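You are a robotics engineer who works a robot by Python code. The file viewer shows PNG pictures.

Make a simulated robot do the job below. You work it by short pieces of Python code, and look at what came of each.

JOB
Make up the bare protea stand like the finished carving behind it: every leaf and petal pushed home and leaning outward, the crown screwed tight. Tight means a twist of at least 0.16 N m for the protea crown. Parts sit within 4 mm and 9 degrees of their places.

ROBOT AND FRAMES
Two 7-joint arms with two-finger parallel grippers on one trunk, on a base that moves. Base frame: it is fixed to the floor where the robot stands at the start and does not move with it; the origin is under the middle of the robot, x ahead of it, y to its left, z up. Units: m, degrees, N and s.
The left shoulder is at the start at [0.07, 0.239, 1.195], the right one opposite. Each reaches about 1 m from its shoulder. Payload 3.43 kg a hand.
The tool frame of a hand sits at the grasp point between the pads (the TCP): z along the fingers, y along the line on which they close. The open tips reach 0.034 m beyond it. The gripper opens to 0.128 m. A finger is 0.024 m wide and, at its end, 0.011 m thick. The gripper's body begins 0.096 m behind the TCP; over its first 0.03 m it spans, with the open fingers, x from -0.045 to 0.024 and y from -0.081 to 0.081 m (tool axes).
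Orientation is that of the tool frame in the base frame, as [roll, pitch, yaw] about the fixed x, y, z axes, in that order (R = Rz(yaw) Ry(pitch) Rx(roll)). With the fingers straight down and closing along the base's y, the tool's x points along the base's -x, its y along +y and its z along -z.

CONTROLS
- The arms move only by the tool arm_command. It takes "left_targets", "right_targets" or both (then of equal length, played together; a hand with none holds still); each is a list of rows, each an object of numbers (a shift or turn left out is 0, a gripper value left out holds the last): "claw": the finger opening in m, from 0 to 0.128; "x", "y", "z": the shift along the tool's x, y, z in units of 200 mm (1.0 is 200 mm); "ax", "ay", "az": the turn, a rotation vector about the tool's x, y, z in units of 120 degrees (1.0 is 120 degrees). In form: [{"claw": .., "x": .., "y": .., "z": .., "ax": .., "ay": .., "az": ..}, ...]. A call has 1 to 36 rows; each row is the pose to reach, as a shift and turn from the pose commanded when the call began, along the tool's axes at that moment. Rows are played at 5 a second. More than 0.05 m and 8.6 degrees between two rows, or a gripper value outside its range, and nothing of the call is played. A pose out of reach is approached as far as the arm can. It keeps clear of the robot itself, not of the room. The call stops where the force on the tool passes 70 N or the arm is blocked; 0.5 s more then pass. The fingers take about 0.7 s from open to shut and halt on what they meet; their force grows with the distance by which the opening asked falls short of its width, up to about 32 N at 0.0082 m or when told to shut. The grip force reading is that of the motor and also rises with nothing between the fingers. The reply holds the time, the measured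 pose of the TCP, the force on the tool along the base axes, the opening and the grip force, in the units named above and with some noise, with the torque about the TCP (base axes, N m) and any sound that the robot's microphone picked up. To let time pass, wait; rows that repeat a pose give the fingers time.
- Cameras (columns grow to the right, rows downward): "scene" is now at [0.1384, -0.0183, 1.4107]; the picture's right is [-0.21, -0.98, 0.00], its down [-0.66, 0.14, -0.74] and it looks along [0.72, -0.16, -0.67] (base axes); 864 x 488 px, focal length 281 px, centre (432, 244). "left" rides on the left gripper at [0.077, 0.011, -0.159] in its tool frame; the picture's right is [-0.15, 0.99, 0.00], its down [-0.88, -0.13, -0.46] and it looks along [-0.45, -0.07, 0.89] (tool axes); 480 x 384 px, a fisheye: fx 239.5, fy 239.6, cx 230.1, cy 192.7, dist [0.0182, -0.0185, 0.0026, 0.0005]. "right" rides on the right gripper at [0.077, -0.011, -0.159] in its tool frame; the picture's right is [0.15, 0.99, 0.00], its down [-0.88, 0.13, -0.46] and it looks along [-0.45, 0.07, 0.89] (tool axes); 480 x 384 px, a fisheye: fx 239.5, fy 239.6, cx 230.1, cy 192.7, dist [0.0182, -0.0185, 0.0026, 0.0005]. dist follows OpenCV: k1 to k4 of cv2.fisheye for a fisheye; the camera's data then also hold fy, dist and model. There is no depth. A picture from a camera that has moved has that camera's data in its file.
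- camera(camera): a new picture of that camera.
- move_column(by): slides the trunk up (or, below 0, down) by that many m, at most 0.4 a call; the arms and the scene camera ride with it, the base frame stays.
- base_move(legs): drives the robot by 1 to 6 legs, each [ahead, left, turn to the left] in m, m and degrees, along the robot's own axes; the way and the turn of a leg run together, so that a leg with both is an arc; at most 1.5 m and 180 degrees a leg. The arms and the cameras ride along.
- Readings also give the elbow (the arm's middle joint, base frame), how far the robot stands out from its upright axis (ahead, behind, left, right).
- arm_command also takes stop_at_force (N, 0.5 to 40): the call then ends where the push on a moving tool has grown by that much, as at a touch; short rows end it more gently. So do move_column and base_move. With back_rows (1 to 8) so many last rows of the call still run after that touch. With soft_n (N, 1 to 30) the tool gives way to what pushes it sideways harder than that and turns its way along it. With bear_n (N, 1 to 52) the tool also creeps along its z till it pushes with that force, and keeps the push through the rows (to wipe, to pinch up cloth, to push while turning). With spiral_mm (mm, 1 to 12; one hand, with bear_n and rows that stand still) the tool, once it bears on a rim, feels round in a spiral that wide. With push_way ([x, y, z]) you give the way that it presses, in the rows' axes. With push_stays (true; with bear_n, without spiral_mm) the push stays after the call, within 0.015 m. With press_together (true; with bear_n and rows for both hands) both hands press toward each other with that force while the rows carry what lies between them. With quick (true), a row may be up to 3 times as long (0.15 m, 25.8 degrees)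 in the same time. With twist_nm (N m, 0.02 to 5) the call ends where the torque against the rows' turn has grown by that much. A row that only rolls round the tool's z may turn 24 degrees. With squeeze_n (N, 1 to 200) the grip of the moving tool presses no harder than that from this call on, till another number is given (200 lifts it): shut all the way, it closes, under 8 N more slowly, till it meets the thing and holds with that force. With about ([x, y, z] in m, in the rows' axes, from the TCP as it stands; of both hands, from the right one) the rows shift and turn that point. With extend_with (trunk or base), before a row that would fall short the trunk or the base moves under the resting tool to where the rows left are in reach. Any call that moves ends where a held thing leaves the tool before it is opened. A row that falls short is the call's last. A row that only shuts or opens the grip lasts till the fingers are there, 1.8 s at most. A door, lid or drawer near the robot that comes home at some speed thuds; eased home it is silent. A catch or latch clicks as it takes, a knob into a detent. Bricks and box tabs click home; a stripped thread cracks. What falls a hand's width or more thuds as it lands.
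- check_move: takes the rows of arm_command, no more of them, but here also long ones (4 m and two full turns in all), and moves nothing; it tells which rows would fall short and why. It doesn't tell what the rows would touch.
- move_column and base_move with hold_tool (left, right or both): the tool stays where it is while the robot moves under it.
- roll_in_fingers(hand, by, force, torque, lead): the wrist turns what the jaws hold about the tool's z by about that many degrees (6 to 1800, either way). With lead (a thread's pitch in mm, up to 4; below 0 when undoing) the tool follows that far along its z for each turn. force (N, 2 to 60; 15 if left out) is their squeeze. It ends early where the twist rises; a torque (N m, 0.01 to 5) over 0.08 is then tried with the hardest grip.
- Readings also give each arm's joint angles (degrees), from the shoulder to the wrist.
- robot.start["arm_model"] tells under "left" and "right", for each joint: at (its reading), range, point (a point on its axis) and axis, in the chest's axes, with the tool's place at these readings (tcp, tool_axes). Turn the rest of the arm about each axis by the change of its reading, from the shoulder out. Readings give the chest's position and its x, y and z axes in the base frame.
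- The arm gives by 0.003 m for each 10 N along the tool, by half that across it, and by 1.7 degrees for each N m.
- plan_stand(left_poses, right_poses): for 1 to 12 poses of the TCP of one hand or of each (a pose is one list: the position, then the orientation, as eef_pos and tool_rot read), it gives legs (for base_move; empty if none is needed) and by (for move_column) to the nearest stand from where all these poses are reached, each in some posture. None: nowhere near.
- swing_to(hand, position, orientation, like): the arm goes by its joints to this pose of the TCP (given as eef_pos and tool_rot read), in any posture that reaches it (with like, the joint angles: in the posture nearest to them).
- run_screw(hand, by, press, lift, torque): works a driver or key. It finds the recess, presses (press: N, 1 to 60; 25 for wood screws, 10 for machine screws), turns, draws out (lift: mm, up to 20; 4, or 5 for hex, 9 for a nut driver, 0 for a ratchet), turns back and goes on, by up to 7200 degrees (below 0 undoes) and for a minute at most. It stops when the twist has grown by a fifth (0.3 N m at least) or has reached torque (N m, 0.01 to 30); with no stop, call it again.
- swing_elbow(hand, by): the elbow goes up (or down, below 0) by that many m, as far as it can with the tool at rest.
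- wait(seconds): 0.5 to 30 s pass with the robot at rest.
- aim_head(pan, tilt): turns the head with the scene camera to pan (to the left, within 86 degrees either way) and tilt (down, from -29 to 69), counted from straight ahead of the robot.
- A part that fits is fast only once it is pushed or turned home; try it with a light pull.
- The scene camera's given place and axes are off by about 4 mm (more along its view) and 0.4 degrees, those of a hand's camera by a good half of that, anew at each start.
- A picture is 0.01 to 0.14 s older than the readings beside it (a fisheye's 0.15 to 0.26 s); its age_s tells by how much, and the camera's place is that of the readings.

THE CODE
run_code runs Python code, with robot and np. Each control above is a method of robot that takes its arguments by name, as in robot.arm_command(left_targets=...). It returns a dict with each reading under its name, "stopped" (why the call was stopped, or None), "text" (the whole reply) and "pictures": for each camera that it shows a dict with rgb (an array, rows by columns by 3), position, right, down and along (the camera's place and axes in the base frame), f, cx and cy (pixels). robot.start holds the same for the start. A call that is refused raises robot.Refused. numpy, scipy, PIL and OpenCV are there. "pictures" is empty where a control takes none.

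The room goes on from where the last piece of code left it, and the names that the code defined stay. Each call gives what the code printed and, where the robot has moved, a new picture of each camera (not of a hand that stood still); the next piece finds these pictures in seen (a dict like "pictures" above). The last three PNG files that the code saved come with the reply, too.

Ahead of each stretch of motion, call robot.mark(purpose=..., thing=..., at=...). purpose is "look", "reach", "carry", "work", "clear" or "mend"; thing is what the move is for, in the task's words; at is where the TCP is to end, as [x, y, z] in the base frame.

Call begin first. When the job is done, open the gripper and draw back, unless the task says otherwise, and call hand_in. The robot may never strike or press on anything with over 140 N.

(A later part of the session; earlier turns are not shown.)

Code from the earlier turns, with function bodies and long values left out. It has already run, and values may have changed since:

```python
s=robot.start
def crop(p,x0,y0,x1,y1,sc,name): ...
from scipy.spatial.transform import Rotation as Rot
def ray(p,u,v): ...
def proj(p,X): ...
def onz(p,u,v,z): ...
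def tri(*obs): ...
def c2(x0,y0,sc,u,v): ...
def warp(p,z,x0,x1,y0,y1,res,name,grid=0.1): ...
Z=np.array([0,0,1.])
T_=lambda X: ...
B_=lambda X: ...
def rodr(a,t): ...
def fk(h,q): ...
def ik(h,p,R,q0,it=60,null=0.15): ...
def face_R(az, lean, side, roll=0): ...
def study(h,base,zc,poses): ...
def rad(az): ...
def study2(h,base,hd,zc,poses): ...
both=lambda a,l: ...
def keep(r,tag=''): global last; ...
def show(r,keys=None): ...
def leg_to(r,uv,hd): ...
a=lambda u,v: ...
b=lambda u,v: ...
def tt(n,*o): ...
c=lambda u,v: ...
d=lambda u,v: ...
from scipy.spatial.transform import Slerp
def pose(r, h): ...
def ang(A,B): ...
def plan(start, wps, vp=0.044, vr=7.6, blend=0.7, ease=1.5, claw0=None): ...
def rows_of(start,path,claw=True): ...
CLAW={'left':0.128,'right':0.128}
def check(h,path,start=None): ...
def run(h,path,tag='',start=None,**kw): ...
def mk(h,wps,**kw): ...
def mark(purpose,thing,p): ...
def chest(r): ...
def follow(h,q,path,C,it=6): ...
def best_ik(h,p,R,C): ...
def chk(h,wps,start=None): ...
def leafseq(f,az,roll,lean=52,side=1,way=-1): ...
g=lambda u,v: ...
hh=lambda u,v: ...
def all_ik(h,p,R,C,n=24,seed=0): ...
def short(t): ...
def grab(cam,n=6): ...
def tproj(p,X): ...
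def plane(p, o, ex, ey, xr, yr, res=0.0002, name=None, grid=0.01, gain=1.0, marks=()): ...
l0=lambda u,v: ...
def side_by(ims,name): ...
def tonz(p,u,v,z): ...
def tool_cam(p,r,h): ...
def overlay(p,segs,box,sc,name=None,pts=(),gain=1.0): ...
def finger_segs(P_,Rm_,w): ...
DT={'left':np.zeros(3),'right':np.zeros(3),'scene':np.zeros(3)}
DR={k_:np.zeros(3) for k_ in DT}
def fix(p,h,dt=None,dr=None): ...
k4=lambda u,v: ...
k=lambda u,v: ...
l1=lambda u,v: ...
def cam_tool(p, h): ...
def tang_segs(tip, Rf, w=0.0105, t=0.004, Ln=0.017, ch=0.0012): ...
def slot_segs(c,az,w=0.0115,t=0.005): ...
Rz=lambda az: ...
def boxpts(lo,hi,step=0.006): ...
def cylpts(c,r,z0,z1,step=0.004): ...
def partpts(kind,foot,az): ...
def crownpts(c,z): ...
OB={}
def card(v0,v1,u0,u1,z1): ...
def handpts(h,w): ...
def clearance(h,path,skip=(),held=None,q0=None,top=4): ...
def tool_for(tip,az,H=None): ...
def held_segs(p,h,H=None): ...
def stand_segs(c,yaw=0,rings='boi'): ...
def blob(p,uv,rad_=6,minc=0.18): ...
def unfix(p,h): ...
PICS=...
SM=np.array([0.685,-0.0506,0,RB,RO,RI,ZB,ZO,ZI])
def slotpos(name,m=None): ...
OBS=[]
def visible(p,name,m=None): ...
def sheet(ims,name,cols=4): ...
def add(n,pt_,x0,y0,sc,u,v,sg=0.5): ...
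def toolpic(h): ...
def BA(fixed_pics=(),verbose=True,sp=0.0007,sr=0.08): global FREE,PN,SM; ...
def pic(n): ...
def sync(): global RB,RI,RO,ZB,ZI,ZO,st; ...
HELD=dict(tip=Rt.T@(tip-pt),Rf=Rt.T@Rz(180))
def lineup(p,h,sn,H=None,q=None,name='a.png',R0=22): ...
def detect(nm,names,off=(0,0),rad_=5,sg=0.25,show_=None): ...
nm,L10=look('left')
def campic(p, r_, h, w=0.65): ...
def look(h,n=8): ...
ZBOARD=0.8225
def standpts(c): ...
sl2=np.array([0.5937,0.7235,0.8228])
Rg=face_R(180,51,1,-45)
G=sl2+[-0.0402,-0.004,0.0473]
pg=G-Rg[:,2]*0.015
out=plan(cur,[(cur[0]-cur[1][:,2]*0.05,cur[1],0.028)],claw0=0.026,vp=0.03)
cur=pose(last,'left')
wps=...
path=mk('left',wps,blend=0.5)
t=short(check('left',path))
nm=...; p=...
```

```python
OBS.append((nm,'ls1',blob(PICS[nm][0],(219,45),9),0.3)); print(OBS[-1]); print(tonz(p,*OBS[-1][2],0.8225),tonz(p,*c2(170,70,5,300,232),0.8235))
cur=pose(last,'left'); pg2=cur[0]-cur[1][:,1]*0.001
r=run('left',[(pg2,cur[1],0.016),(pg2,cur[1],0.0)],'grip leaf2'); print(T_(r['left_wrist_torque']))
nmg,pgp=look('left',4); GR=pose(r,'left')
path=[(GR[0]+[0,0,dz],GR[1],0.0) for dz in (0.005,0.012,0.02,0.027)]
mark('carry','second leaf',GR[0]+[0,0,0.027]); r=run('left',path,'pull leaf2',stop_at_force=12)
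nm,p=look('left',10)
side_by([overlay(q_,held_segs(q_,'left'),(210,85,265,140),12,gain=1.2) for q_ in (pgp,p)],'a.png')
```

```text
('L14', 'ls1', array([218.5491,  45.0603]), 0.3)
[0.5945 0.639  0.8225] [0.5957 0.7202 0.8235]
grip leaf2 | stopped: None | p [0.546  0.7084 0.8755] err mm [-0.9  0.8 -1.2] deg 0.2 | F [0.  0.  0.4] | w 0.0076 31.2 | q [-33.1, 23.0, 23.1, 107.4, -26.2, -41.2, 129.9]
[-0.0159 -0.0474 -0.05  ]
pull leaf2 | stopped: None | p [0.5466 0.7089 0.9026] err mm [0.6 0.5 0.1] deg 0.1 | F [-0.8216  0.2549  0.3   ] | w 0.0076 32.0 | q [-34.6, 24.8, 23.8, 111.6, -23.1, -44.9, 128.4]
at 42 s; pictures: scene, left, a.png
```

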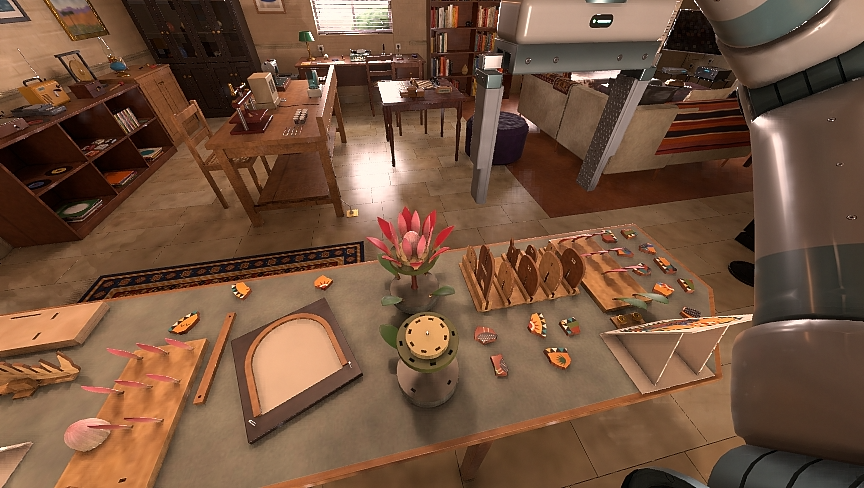

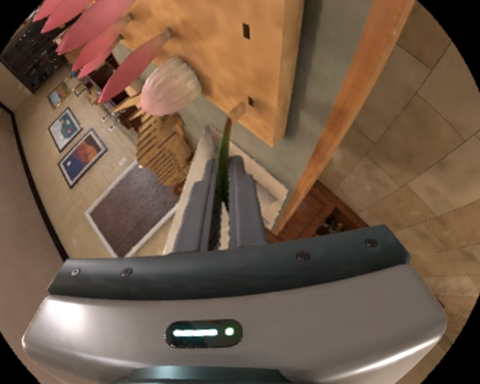

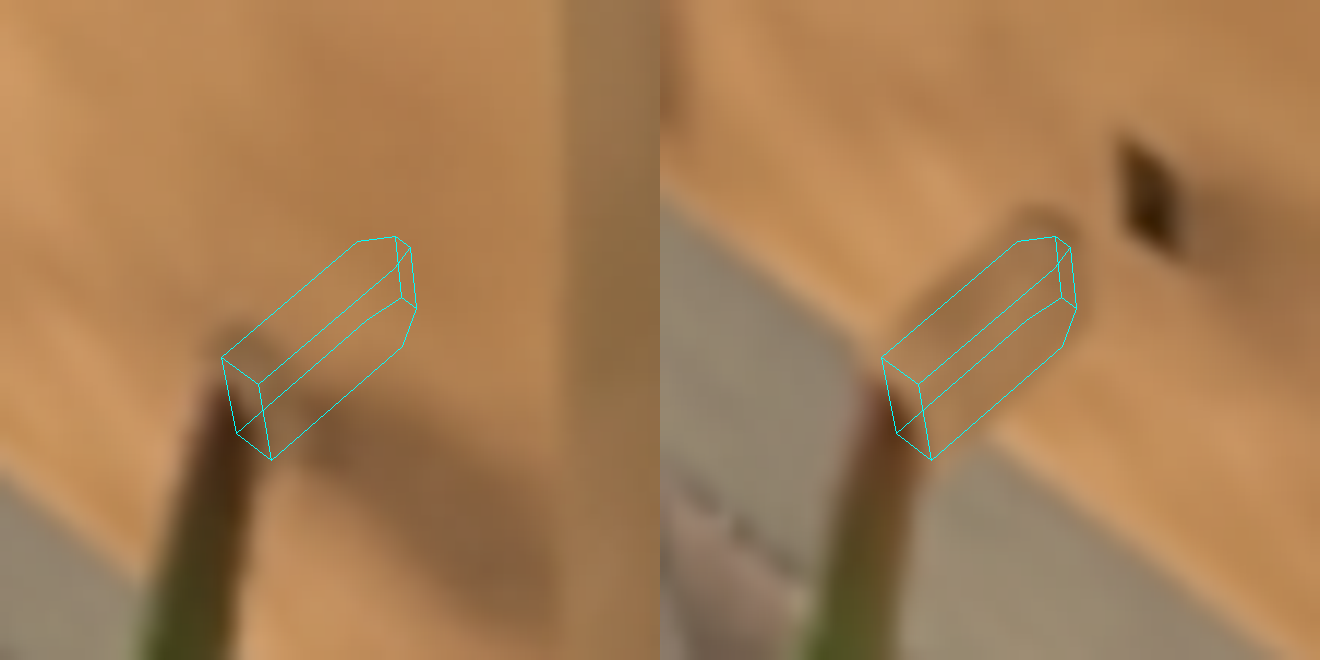

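```python
def tang_segs(tip,Rf,w=0.011,t=0.0046,Ln=0.019,ch=0.001):
    o=[]; c=lambda a,b,z:tip+Rf@np.array([a,b,z]); sq=[(1,1),(1,-1),(-1,-1),(-1,1),(1,1)]
    o.append([c(a*(t/2-ch),b*(w/2-ch),0) for a,b in sq]); o.append([c(a*t/2,b*w/2,Ln) for a,b in sq])
    for a,b in sq[:4]: o.append([c(a*(t/2-ch),b*(w/2-ch),0),c(a*t/2,b*w/2,0.002),c(a*t/2,b*w/2,Ln)])
    return o
def held_segs(p,h,H=None):
    H=H or HELD; pt,Rt=cam_tool(p,h); return tang_segs(pt+Rt@H['tip'],Rt@H['Rf'])
q2=blob(p,c2(210,85,12,490,200),6); q1=blob(p,(246,31),9); OBS+= [(nm,'ls2',q2,0.25),(nm,'ls1',q1,0.3),('L14','ls2',np.array(c2(170,70,5,303,230)),1.0)]
print(tonz(p,*q1,ZBOARD),tonz(p,*q2,ZBOARD))
def set_held(p,h,tip,kind,az=180,tilt=(0,0,0)):
    global HELD
    pt,Rt=cam_tool(p,h); Rf=Rz(az)@Rot.from_rotvec(np.radians(tilt)).as_matrix()
    HELD=dict(tip=Rt.T@(tip-pt),Rf=Rt.T@Rf); HELD['pts']=(partpts(kind,[0,0,0.018],0)@Rf.T+tip-pt)@Rt; print('in hand',HELD['tip'])
set_held(p,'left',tonz(p,*q2,ZBOARD)+[0,0,0.027-0.017],'leaf')
overlay(p,held_segs(p,'left'),(210,85,265,140),12,'a.png',gain=1.2)
slot=slotpos('b135'); az=135+SM[2]; del OB['leaf2']
wps=[(*tool_for((0.59,0.68,0.87),178),0),(*tool_for((0.62,0.35,0.90),155),0),(*tool_for(slot+rad(110)*0.07+[0,0,0.035],az),0),(*tool_for(slot+[0,0,0.02],az),0,0.5),(*tool_for(slot+[0,0,0.006],az),0,0.25)]
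path=mk('left',wps,blend=0.4); print(len(path),short(check('left',path))); print(clearance('left',path,held=HELD['pts'],top=6))
```

```text
[0.5962 0.6429 0.8225] [0.5956 0.7245 0.8225]
in hand [0.0462 0.0238 0.0694]
21 OK
stand-held 24@21 | boardL-held 37@1 | stand-finger 48@21 | table-held 49@1 | boardL-finger 58@1 | table-finger 69@1
at 42 s; pictures: scene, a.png
```

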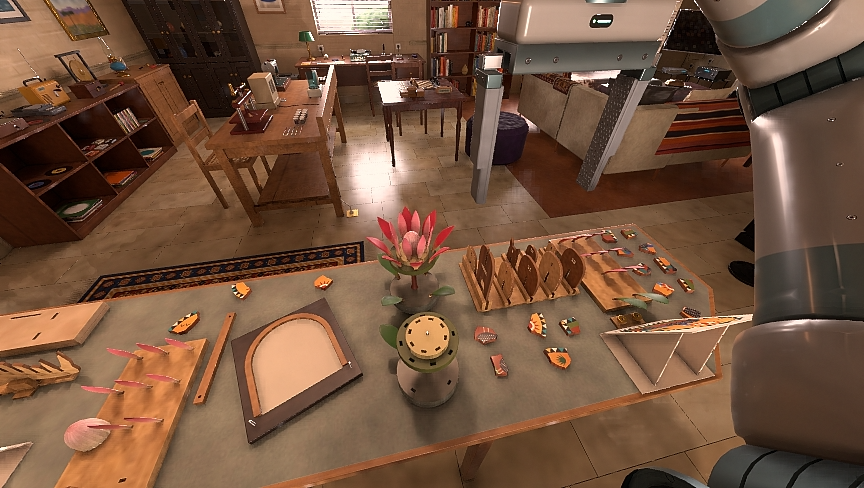

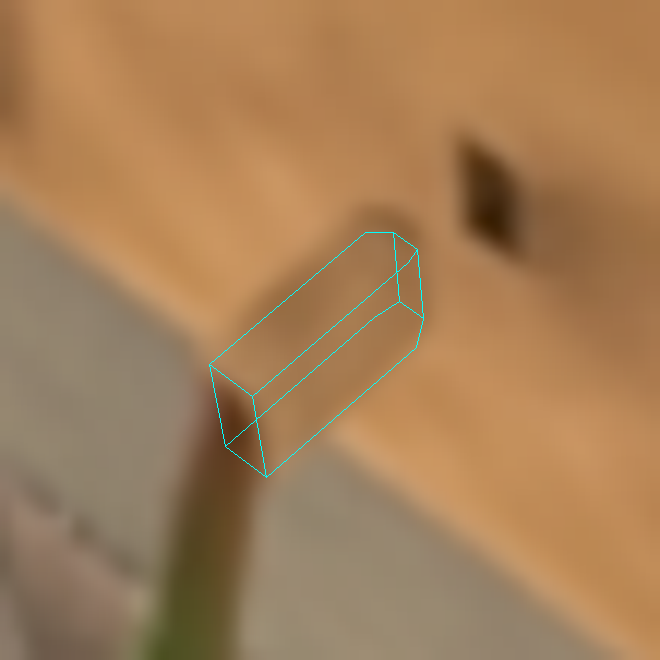

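```python
mark('carry','second leaf',tool_for(slot-[0,0,0.017],az)[0]); r=run('left',path,'carry leaf2')
nm,p=look('left'); detect(nm,['b135','b225','b315'],off=(0,0),show_='b.png'); seen_,q=lineup(p,'left','b135')
```

```text
carry leaf2 | stopped: None | p [0.5922 0.0194 0.9127] err mm [ 1.4 -0.5 -2.5] deg 0.6 | F [-0.5689  0.1278  0.1   ] | w 0.0076 32.0 | q [-24.1, -3.4, -46.4, 114.5, -70.3, -57.5, 118.5]
b135 [247.3 104.9] [-0.52  1.03]
b225 [184.9  22.7] [-0.85  1.5 ]
b315 [164.6  53.2] [-0.68  1.21]
slot seen - model (out,tan) mm [-0.8 -2.3] | tip - slot seen (out,tan,up) [-0.5  1.1  3.9] | tilt [-0.4 -0.2  0.2]
at 47 s; pictures: scene, left, b.png, a.png
```

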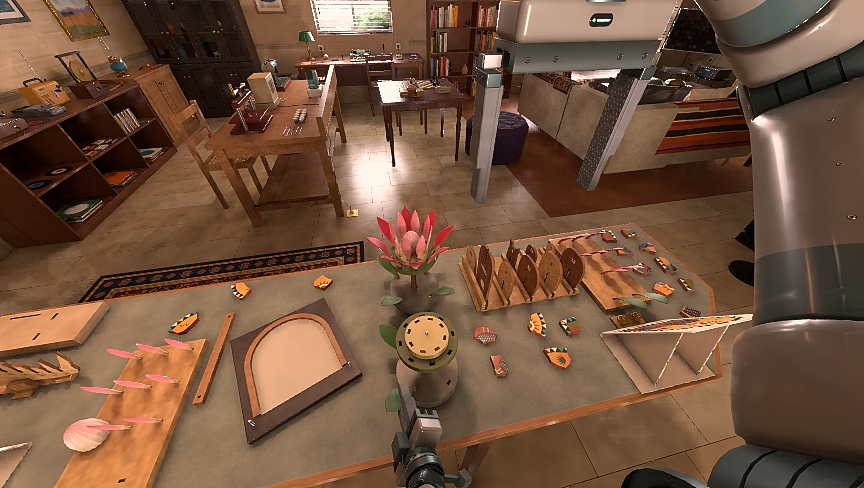

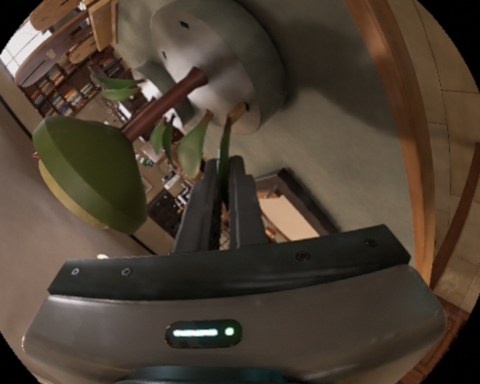

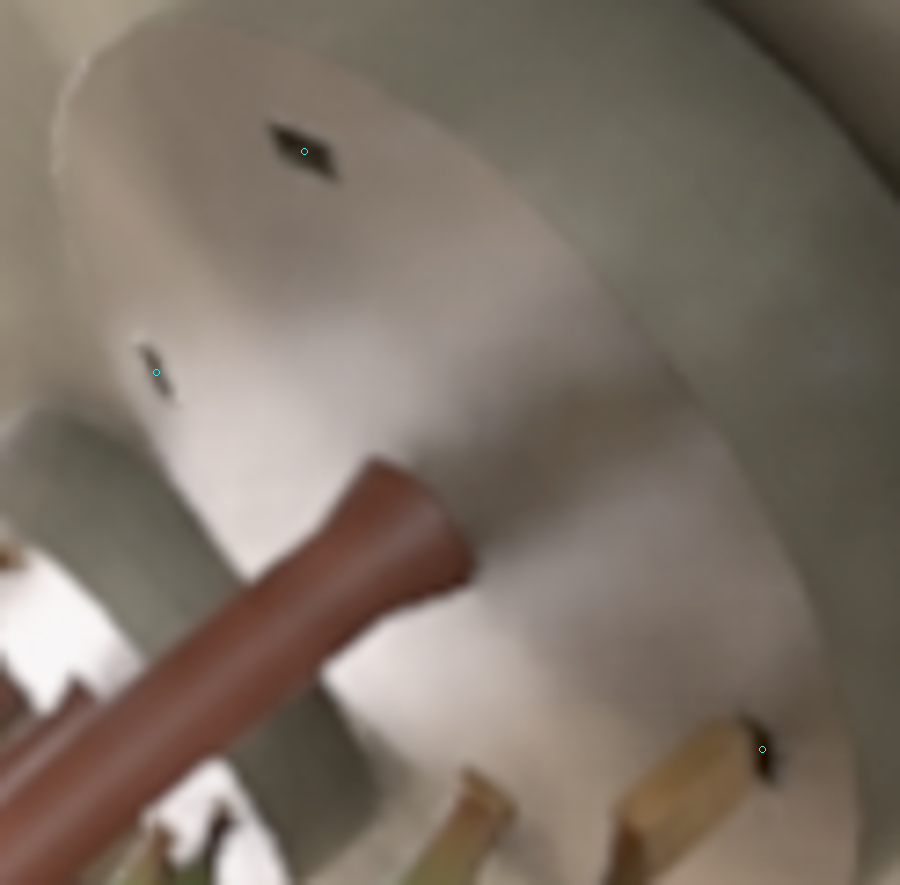

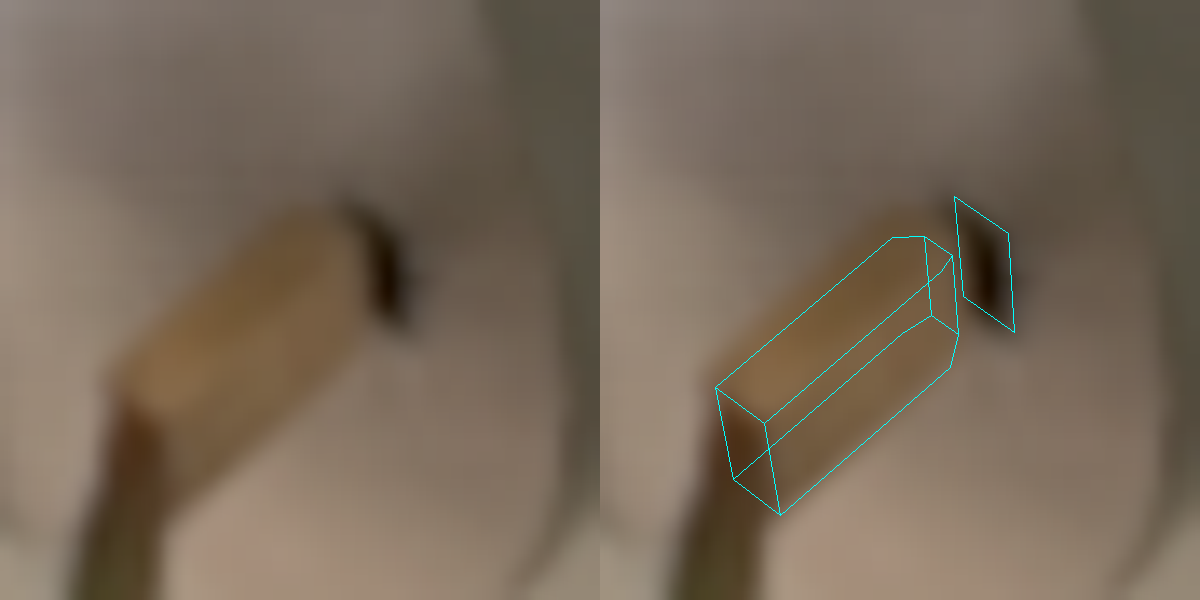

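```python
OBS[:]=[o for o in OBS if not(o[0]==nm and o[1]=='b135')]
def insert(h,sn,corr,up,force=10,thing='',claw=0.0,rot=None):
    az=float(sn[1:])+SM[2]; cur=pose(last,h); c_=Rz(az)@np.array([corr[0],corr[1],0])*1e-3
    R=cur[1] if rot is None else Rz(az)@Rot.from_rotvec(np.radians(rot)).as_matrix()@Rz(az).T@cur[1]
    p0=cur[0]+cur[1]@HELD['tip']-R@HELD['tip']+c_
    dzs=[max(0,up-3)*0.5e-3]+list(np.arange(max(up-1.5,2),up+27,4.0)*1e-3)
    path=[(p0-[0,0,dz],R,claw) for dz in dzs]
    mark('work',thing+' into its slot',p0-[0,0,up*1e-3+0.017])
    r=robot.arm_command(**{h+'_targets':rows_of(cur,path)},stop_at_force=force); keep(r,'insert '+sn)
    P_,R2=pose(r,h); d_=Rz(az).T@(P_+R2@HELD['tip']-slotpos(sn))
    print('insert',sn,(r['stopped'] or 'no stop')[:30],'| tip-slot (out,tan,up)',np.round(d_*1000,1),'| went down %.1f'%((cur[0]-P_)[2]*1000),'| F',np.round(Rz(az).T@T_(r[h+'_force']),1),'| w',r[h+'_grip_width'],[r[k_] for k_ in r if 'sound' in k_ or 'heard' in k_])
    return d_
d_=insert('left','b135',(1.8,-0.1),3,thing='second leaf')
nm,p=look('left'); side_by([overlay(q_,[],(210,100,255,145),12,gain=1.6) for q_ in (L10,p)],'a.png')
```

```text
insert b135 stopped in row 5 (left hand):  | tip-slot (out,tan,up) [ 0.1 -2.   0.2] | went down 3.7 | F [-0.2 -0.1  0. ] | w 0.0076 []
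at 49 s; pictures: scene, left, a.png
```

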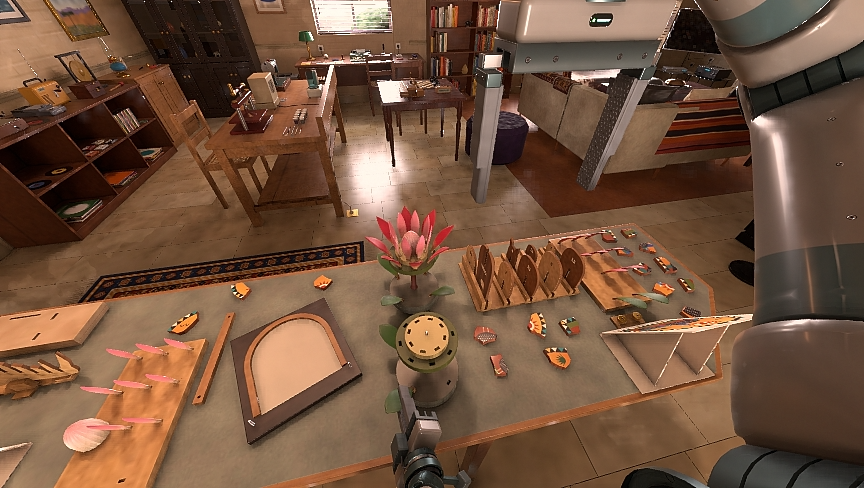

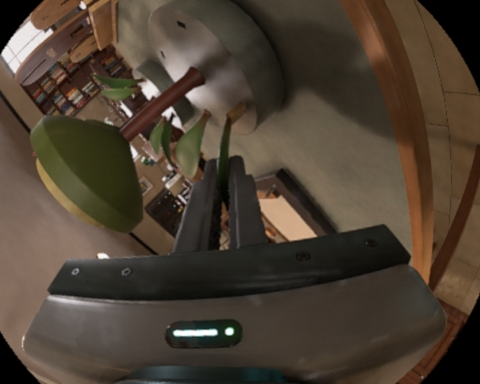

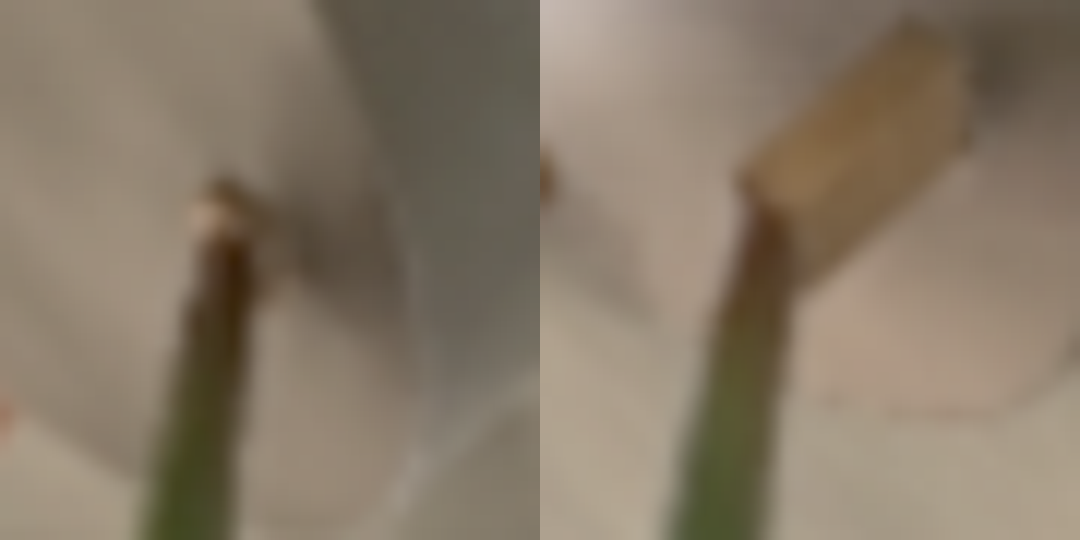

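```python
detect(nm,['b225','b315'],off=(-0.5,1))
BA(verbose=False); sync(); print(SM, PN[nm][:3]*1000)
p=pic(nm); pt,Rt=cam_tool(p,'left'); print(Rz(az).T@(pt+Rt@HELD['tip']-slotpos('b135')))
pp=pic('L17'); 
side_by([overlay(q_,sg,(222,92,256,126),13,gain=1.5) for q_,sg in [(pp,slot_segs(slotpos('b135'),az)),(p,[]),(p,slot_segs(slotpos('b135'),az)+held_segs(p,'left'))]],'a.png')
S_=fix(grab('scene',6),'scene'); overlay(S_,slot_segs(slotpos('b135'),az),(385,365,435,415),14,'b.png',gain=1.5); print(nm)
```

```text
b225 [181.3  24. ] [-0.83  1.21]
b315 [162.3  54.3] [-0.53  0.82]
[ 0.6839 -0.052  -0.5752  0.0681  0.0627  0.042   0.8399  1.0003  1.0168] [ 0.2871 -0.1668 -0.0984]
[ 0.     -0.0015 -0.0003]
L18
at 49 s; pictures: a.png, b.png
```

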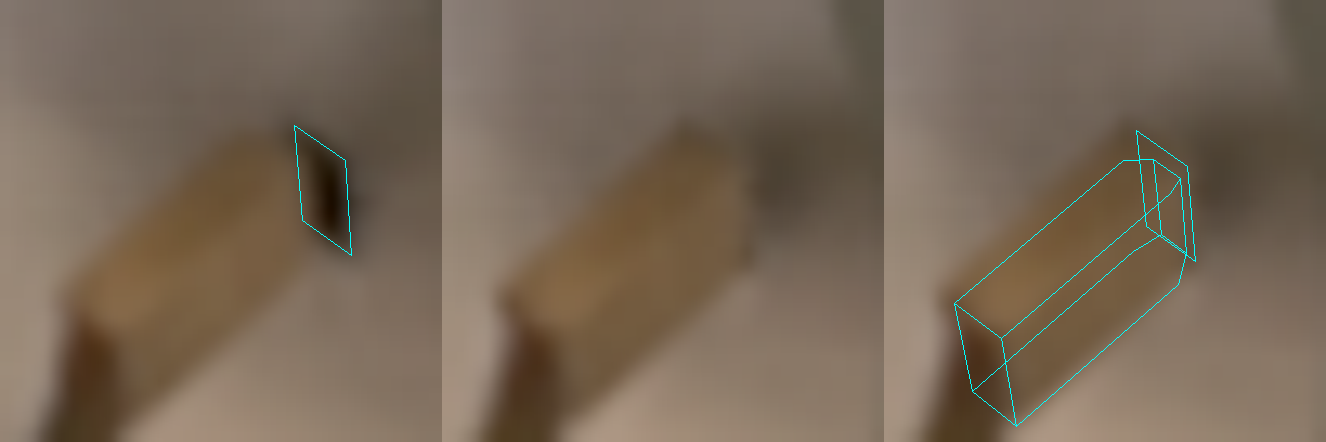

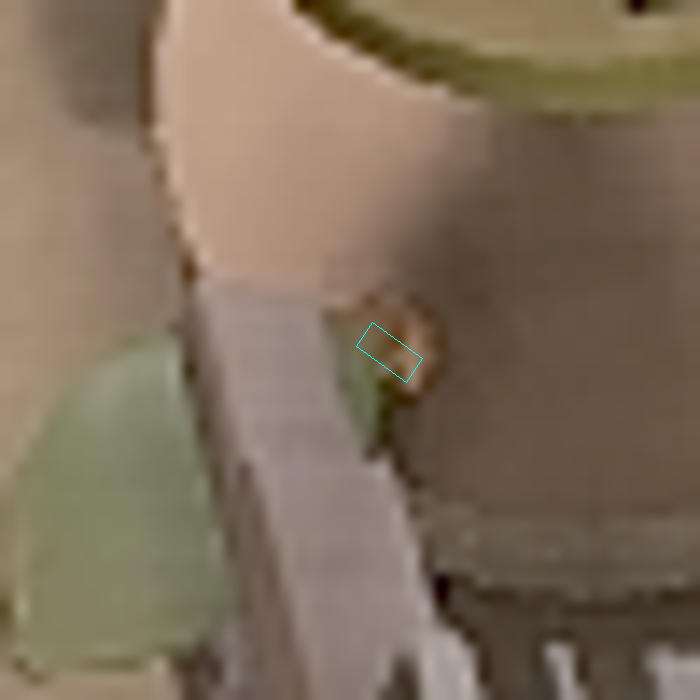

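```python
def feel(h,sn,force=8,mm=3,claw=0.0):
    az=float(sn[1:])+SM[2]; cur=pose(last,h); way=(cur[1].T@-Z).tolist()
    r=robot.arm_command(**{h+'_targets':[dict(claw=claw)]*3},bear_n=force,spiral_mm=mm,push_way=way); keep(r,'feel '+sn)
    P_,R2=pose(r,h); d_=Rz(az).T@(P_+R2@HELD['tip']-slotpos(sn))
    print('feel',sn,r['stopped'],'| t',r['time'],'| tip-slot',np.round(d_*1000,1),'| moved',np.round(Rz(az).T@(P_-cur[0])*1000,1),'| F',np.round(Rz(az).T@T_(r[h+'_force']),1),[(k_,r[k_]) for k_ in r if k_ not in s and 'joints allow' not in k_])
    return d_
d_=feel('left','b135')
nm,p=look('left'); side_by([overlay(q_,[],(210,100,255,145),12,gain=1.6) for q_ in (L10,p)],'a.png')
```

```text
feel b135 stopped in row 3 (left hand): it sank and bears again, or is held from two sides; the commanded pose is now the measured one | t 54.3 | tip-slot [ -1.6  -4.4 -16. ] | moved [ -0.2  -1.3 -16.8] | F [0.6 0.  2. ] [('left_mean force', [-0.03, 0.2, 4.77]), ('right_mean force', [0.0, 0.06, -0.08]), ('the left tool went since the first touch', [0.001, 0.0, -0.018]), ('stopped in row 3 (left hand)', 'it sank and bears again, or is held from two sides; the commanded pose is now the measured one')]
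at 54 s; pictures: scene, left, a.png
```

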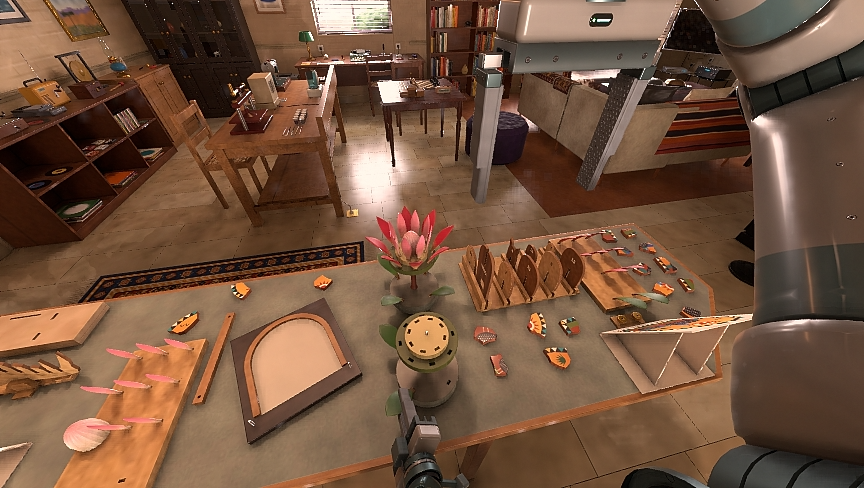

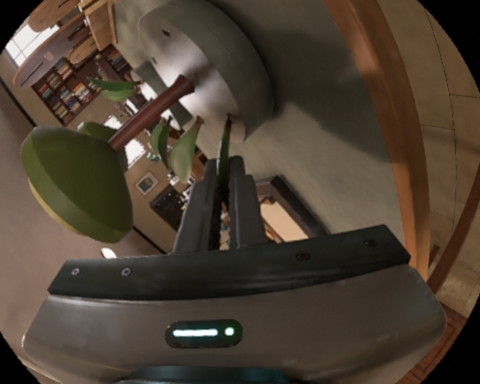

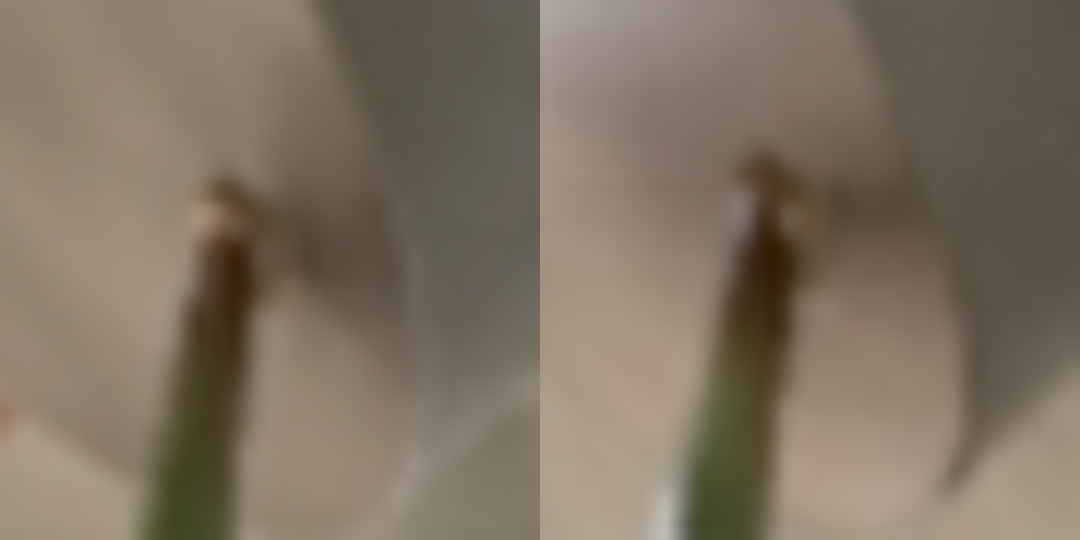

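```python
def release(h,thing,back=0.05,claw=0.026,way=None):
    cur=pose(last,h); way=-cur[1][:,2] if way is None else way
    mark('clear',thing,cur[0]+way*back)
    out=plan(cur,[(cur[0]+way*back,cur[1],claw)],claw0=claw,vp=0.03)
    return run(h,[(cur[0],cur[1],claw)]+out,'release '+thing)
r=release('left','second leaf',claw=0.028); OB['b135']=partpts('leaf',slotpos('b135')+[0,0,0.002],135)
def facing(p,c,xr,zr,res,**kw):
    d_=np.array(c)-T_(p['position']); d_[2]=0; d_/=np.linalg.norm(d_); ex=np.cross(d_,Z)
    return plane(p,(c[0],c[1],0),ex,Z,xr,zr,res,None,**kw)
cc=(0.70,0.748,0.85)
side_by([facing(pic(n),cc,(-0.045,0.045),(0.81,0.91),0.0002) for n in ('L3','L14','L16')],'a.png')
```

```text
release second leaf | stopped: None | p [0.5475 0.0182 0.912 ] err mm [-0.   0.9 -0.9] deg 0.4 | F [0.6332 0.3147 0.2   ] | w 0.0278 0.0 | q [-25.1, 2.0, -54.2, 114.4, -77.2, -62.3, 128.0]
at 56 s; pictures: scene, left, a.png
```

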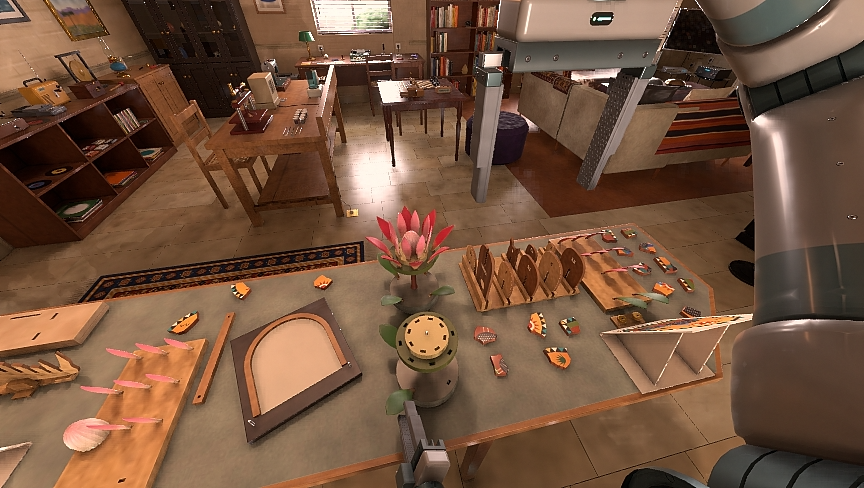

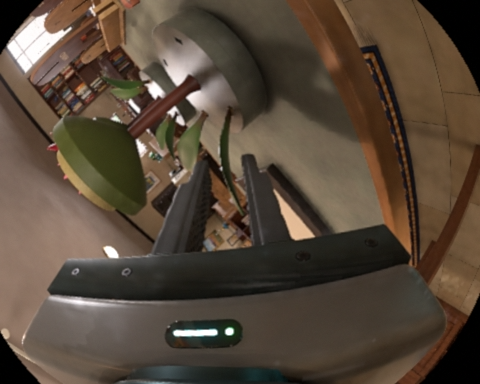

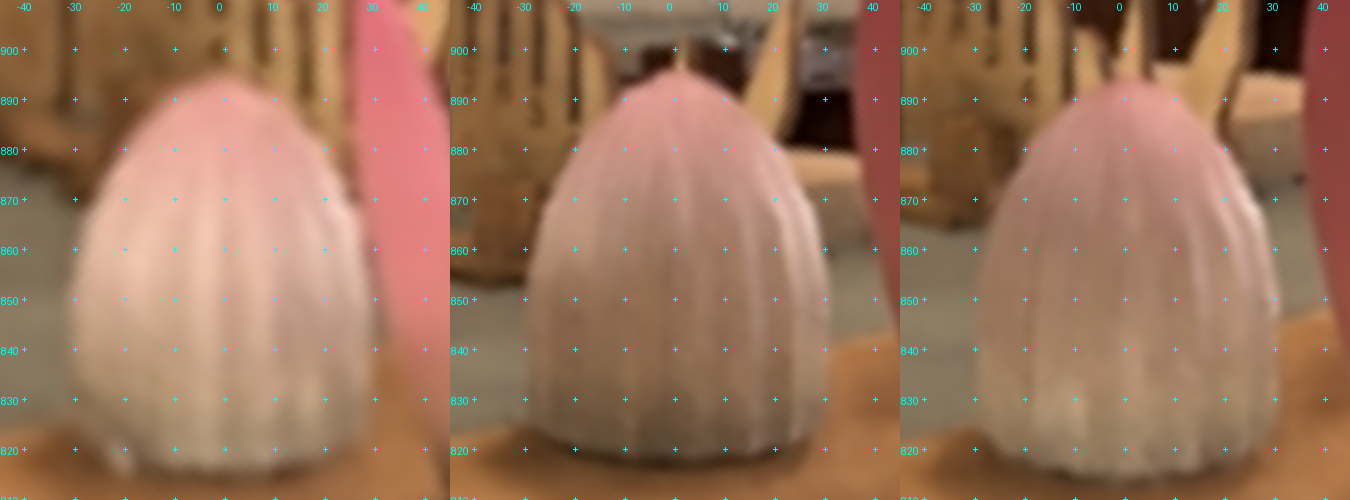

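```python
def crownpts(c,z): return np.vstack([cylpts(c,r_,z+a,z+b,0.003) for r_,a,b in [(0.030,0,0.038),(0.027,0.038,0.048),(0.022,0.048,0.057),(0.015,0.057,0.065),(0.007,0.065,0.072)]])
PINK={'1a':(0.7048,0.6160),'1b':(0.7057,0.683),'2a':(0.7990,0.6152),'2b':(0.7997,0.6818),'2c':(0.8005,0.7482),'3a':(0.8940,0.6143),'3b':(0.8945,0.681),'3c':(0.895,0.7475)}
for n,(u,v) in PINK.items(): OB['p'+n]=partpts('pink',(u,v,0.825),180)
cc=np.array([0.700,0.748,ZBOARD]); OB['crown']=crownpts(cc,ZBOARD)
def down_R(xaz): x=rad(xaz); z=-Z; return np.stack([x,np.cross(z,x),z],1)
cur=pose(last,'left'); Rc=down_R(270); pc=cc+[0,0,0.042]
Rm=Slerp([0,1],Rot.from_matrix([cur[1],Rc]))([0.15,0.6]).as_matrix()
wps=[(cur[0]+[-0.01,0.06,0.05],Rm[0],0.035),(np.array([0.62,0.45,1.03]),Rm[1],0.06),(pc+[0,0,0.11],Rc,0.076)]
path=mk('left',wps); print(len(path),short(check('left',path+[(pc,Rc,0.076)])),clearance('left',path+[(pc,Rc,0.076)],top=8))
```

```text
20 left row 5, 6, 7, 8, 9, 10, 11, 12, 13, 14, 15, 16, 17, 18, 19, 20, 21 (row 5: joint 4 at its end; short by 0. crown-finger 8@21 | boardL-finger 8@21 | b135-finger 10@2 | table-finger 19@21 | p2c-finger 20@21 | p2c-body 35@21 | p1b-finger 36@18 | p2b-finger 47@18
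at 56 s; pictures: scene
```

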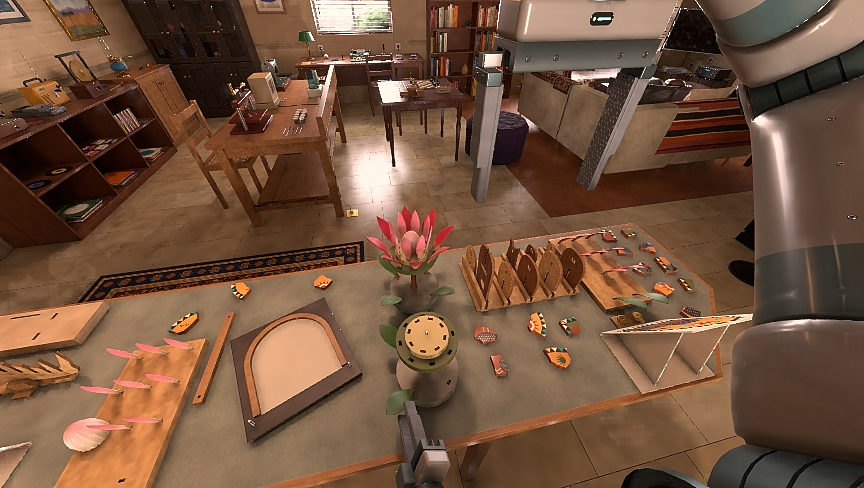

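```python
def sl_(A,B,t): return Slerp([0,1],Rot.from_matrix([A,B]))([t]).as_matrix()[0]
print(cur)
for v1,t1,v2,t2 in [((0.53,0.03,0.93),0.05,(0.62,0.22,0.96),0.4),((0.53,0.03,0.93),0.05,(0.64,0.2,0.97),0.6),((0.53,0.03,0.93),0.1,(0.56,0.15,0.93),0.6),((0.53,0.03,0.93),0.05,(0.66,0.25,0.95),0.2)]:
    wps=[(np.array(v1),sl_(cur[1],Rc,t1),0.035),(np.array(v2),sl_(cur[1],Rc,t2),0.05),(np.array([0.70,0.52,1.0]),sl_(cur[1],Rc,0.9),0.07),(pc+[0,0,0.11],Rc,0.076)]
    path=mk('left',wps); print(len(path),short(check('left',path+[(pc,Rc,0.076)])),'##',clearance('left',path,top=3))
```

```text
(array([0.5475, 0.0182, 0.912 ]), array([[-0.1091, -0.4053,  0.9076],
       [-0.8883,  0.4496,  0.094 ],
       [-0.4462, -0.796 , -0.4091]]))
20 OK ## b135-finger 14@1 | p1b-finger 26@18 | p2c-finger 30@20
20 left row 9, 10, 11, 12, 13, 14, 15, 16, 17, 18, 19, 20, 21 (row 9: the arm would meet the robot's body; short  ## b135-finger 13@2 | p1b-finger 26@18 | p2c-finger 30@20
22 left row 11, 12, 13, 14, 15, 16, 17, 18, 19, 20, 21, 22, 23 (row 11: the arm would meet the robot's body; shor ## b135-finger 7@3 | p1b-finger 26@20 | p2c-finger 30@22
20 OK ## b135-finger 14@2 | p1b-finger 26@18 | p2c-finger 30@20
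at 56 s; pictures: scene
```

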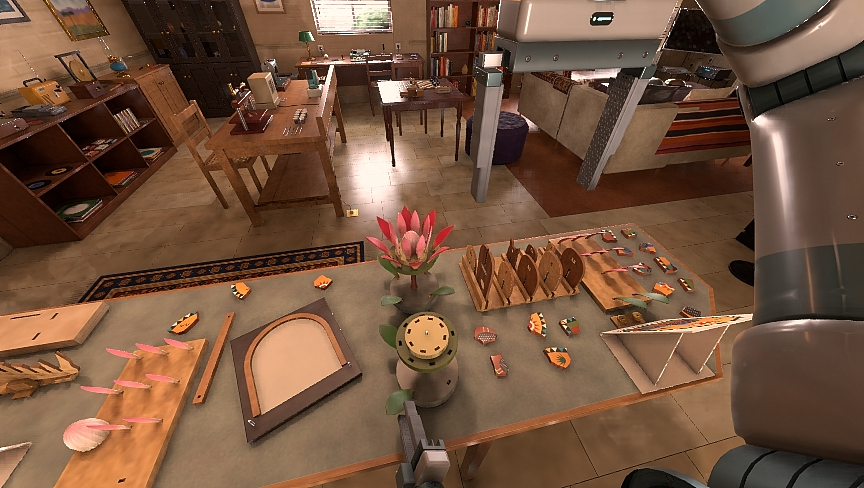

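```python
wps=[(np.array((0.52,0.03,0.935)),sl_(cur[1],Rc,0.05),0.035),(np.array((0.62,0.22,0.96)),sl_(cur[1],Rc,0.4),0.05),(np.array([0.70,0.52,1.01]),sl_(cur[1],Rc,0.9),0.07),(pc+[0,0,0.115],Rc,0.078)]
path=mk('left',wps); t=short(check('left',path+[(pc,Rc,0.076)])); print(len(path),t,clearance('left',path,top=3))
def crown_segs(c,z,R=None):
    R=np.eye(3) if R is None else R; a=np.linspace(0,2*np.pi,40)
    return [np.array([c[0],c[1],z])+np.c_[r_*np.cos(a),r_*np.sin(a),np.full(40,h_)]@R.T for r_,h_ in [(0.030,0.002),(0.030,0.03),(0.026,0.048),(0.016,0.063),(0.002,0.072)]]
if t=='OK':
    mark('reach','protea crown',pc); r=run('left',path,'over crown'); print(T_(r['left_elbow']))
    nm,p=look('left'); print(nm)
    overlay(p,crown_segs(cc,ZBOARD)+sum([slot_segs((u,v,ZBOARD),0) for u,v in PINK.values()],[]),(40,0,380,230),4,'a.png')
```

```text
20 OK b135-finger 15@1 | p1b-finger 31@18 | p2c-finger 32@20
over crown | stopped: None | p [0.6968 0.7473 0.9749] err mm [-3.2 -0.7 -4.6] deg 0.2 | F [ 0.7588 -0.065  -0.2   ] | w 0.0776 0.0 | q [15.7, 61.0, -3.1, 73.6, 59.3, -94.9, 77.3]
[0.3718 0.645  1.2034]
L20
at 61 s; pictures: scene, left, a.png
```

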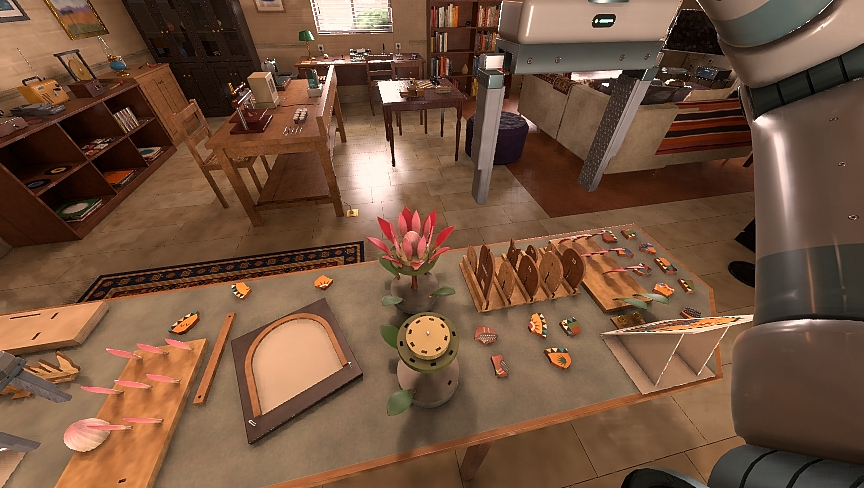

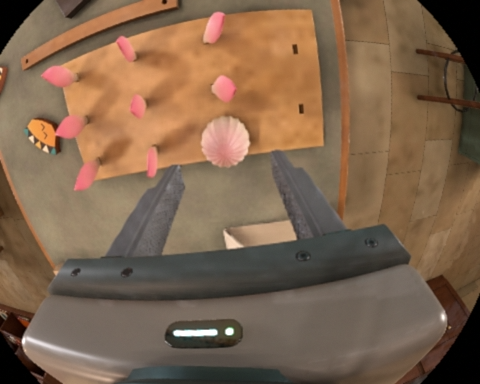

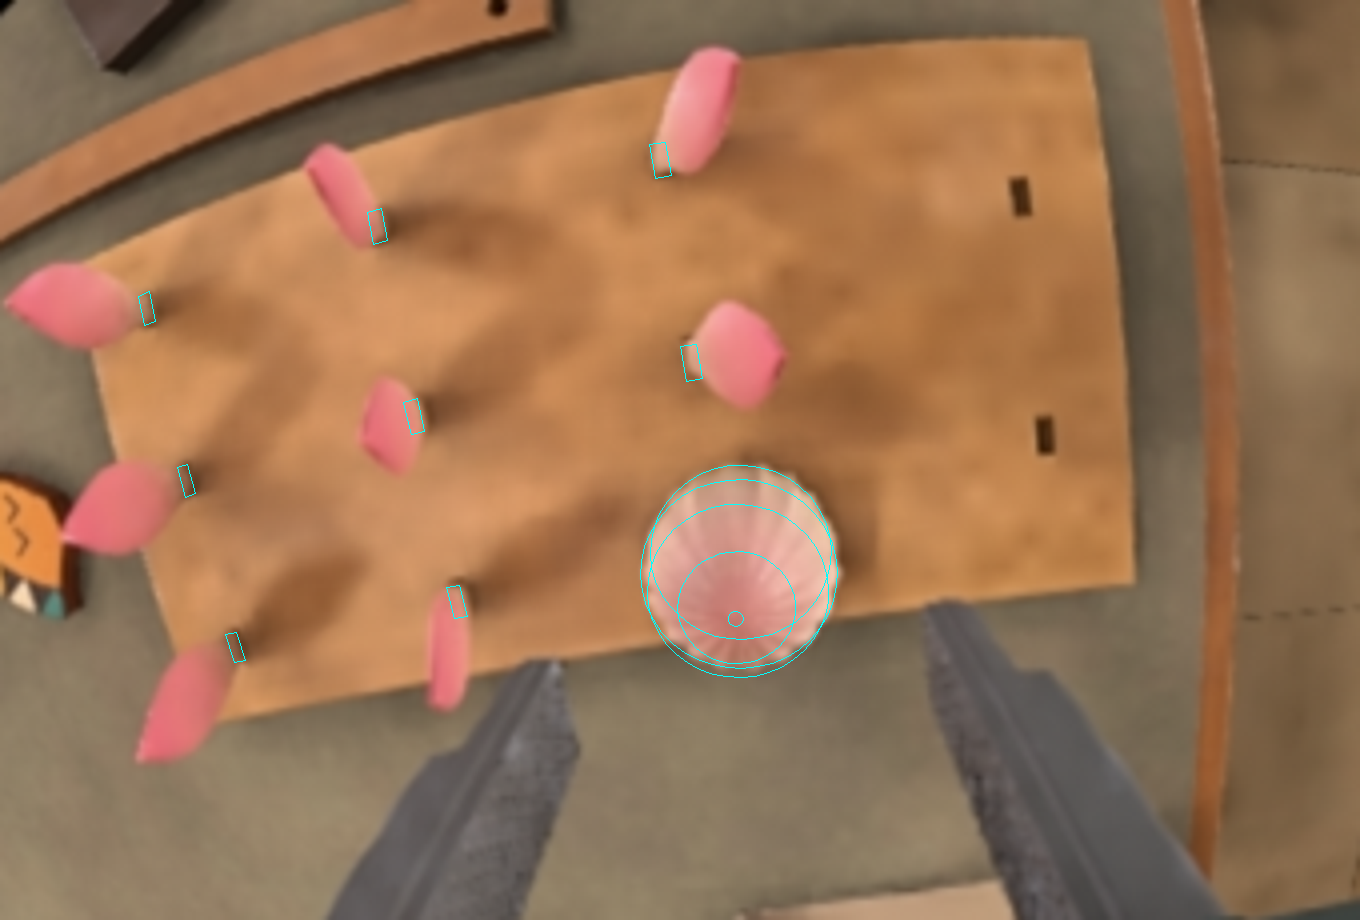

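```python
raw=PICS['L20'][0]
OBS+=[('L20','ls1',blob(raw,c2(40,0,4,1020,197),8),0.25),('L20','ls2',blob(raw,c2(40,0,4,1046,436),8),0.25)]
add('L20','cornerN',40,0,4,1088,39); add('L20','ruler',40,0,4,498,6); add('L20','t1b',40,0,4,787,358,0.8); add('L20','f1b',40,0,4,693,359,0.7)
OBS[:]=[o for o in OBS if o[1]!='fl2']
BA(verbose=False); sync(); print(SM,FREE,PN['L20'][:3]*1000,DT['left'],DR['left'])
p=pic('L20')
print([np.round(tonz(p,*c2(40,0,4,*q),0.927),4) for q in [(4,302),(63,541),(138,760)]], tonz(p,*c2(40,0,4,737,610),0.894))
# Kalman tracking of the commanded orientation
CMD={}
def cmd_reset(h,sd=0.35): CMD[h]=dict(R=pose(last,h)[1],P=np.eye(3)*np.radians(sd)**2)
def start_of(h): return pose(last,h)[0],CMD[h]['R']
def cmd_update(h,start,end,r):
    c=CMD[h]; P_,Rm_=pose(r,h); dp=end[0]-start[0]
    H=np.vstack([np.eye(3),-np.array([[0,-dp[2],dp[1]],[dp[2],0,-dp[0]],[-dp[1],dp[0],0]])]); y=np.r_[Rot.from_matrix(Rm_@end[1].T).as_rotvec(),P_-end[0]]
    N=np.diag([np.radians(0.35)**2]*3+[0.0012**2]*3); K=c['P']@H.T@np.linalg.inv(H@c['P']@H.T+N)
    c['R']=Rot.from_rotvec(K@y).as_matrix()@end[1]; c['P']=(np.eye(3)-K@H)@c['P']+np.eye(3)*np.radians(0.02)**2
def check(h,path,start=None): return robot.check_move(**{h+'_targets':rows_of(start or start_of(h),path)})['text']
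def mk(h,wps,**kw): return plan(start_of(h),wps,claw0=CLAW[h],**kw)
def run(h,path,tag='',**kw):
    st_=start_of(h); r=robot.arm_command(**{h+'_targets':rows_of(st_,path)},**kw); keep(r,tag)
    if path[-1][2] is not None: CLAW[h]=path[-1][2]
    p,R=pose(r,h)
    if r['stopped'] is None and not ({'bear_n','soft_n'}&set(kw)): cmd_update(h,st_,path[-1],r)
    elif r['stopped'] and "row's line" in r['stopped'] and ang(path[0][1],path[-1][1])<0.01: CMD[h]['R']=path[-1][1]
    else: cmd_reset(h,0.15)
    print(tag,'| stopped:',r['stopped'],'| t',r['time'],'| p',p,'err mm',np.round((p-path[-1][0])*1000,1),'deg %.1f'%ang(R,path[-1][1]),'| F',np.round(T_(r[h+'_force']),1),'| w',r[h+'_grip_width'],r[h+'_grasp_force'],'| q',r[h+'_joint angles'],[(k_,r[k_]) for k_ in r if k_ not in s and 'joints allow' not in k_ and 'stopped' not in k_ and 'mean' not in k_] or '')
    return r
cmd_reset('left'); cmd_reset('right')
overlay(p,crown_segs((0.6998,0.747),ZBOARD),(190,105,260,180),10,'a.png')
```

```text
[ 0.6838 -0.0521 -0.5598  0.068   0.0627  0.042   0.8399  1.0002  1.0168] {'cornerF': array([0.922 , 0.5873, 0.8207]), 'cornerN': array([0.5629, 0.5862, 0.8218]), 'f1a': array([0.704 , 0.6148, 0.8248]), 'f1b': array([0.7049, 0.6817, 0.8236]), 'f2a': array([0.7976, 0.6141, 0.8242]), 'f3a': array([0.8938, 0.6133, 0.8246]), 'ls1': array([0.5943, 0.6407, 0.8228]), 'ls2': array([0.594 , 0.7207, 0.8229]), 'ruler': array([0.7492, 0.5467, 0.8152]), 't1a': array([0.6772, 0.6159, 0.9274]), 't1b': array([0.6781, 0.6815, 0.9276]), 't2c': array([0.7737, 0.7474, 0.9274])} [ 0.0516  0.3137 -0.3692] [ 0.0033 -0.0004 -0.0003] [-0.0037  0.0002  0.0027]
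[array([0.8699, 0.6144, 0.927 ]), array([0.8695, 0.6823, 0.927 ]), array([0.8703, 0.7474, 0.927 ])] [0.6993 0.7458 0.894 ]
at 61 s; pictures: a.png
```

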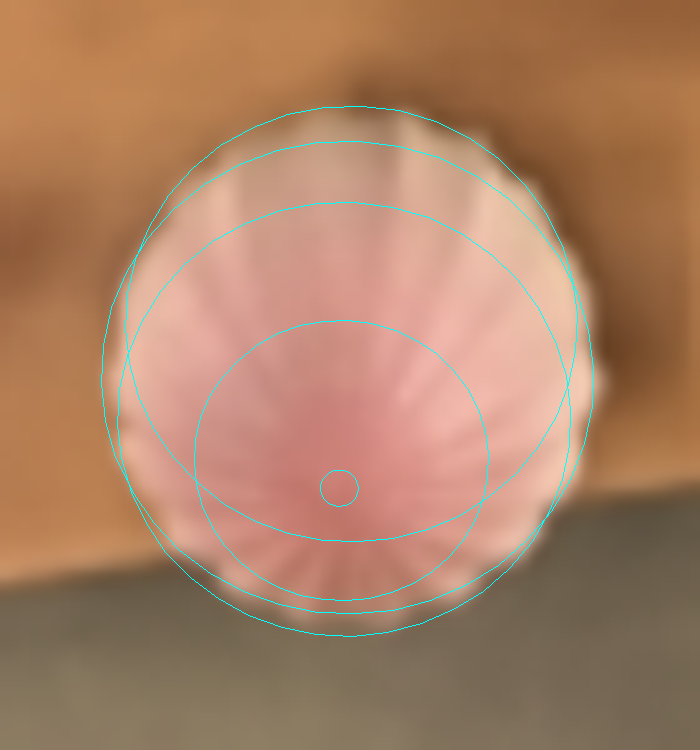

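```python
cc=np.array([0.699,0.7465,ZBOARD]); pc=cc+[0,0,0.042]
path=mk('left',[(pc+[0,0,0.06],Rc,0.076),(pc,Rc,0.072,0.6)],blend=0.3); path+=[(pc,Rc,0.0)]
print(len(path),short(check('left',path))); r=run('left',path,'grip crown'); print(T_(r['left_wrist_torque']))
nm,p=look('left'); overlay(p,crown_segs(cc,ZBOARD),(160,100,300,250),6,'a.png',gain=1.2)
```

```text
6 OK
grip crown | stopped: None | t 63.7 | p [0.7002 0.7457 0.8659] err mm [ 1.2 -0.8  1.4] deg 0.4 | F [ 0.  -0.4  0. ] | w 0.057 31.5 | q [16.8, 53.6, -7.2, 62.0, 53.2, -84.2, 71.8] 
[ 0.0001  0.0316 -0.05  ]
at 64 s; pictures: scene, left, a.png
```

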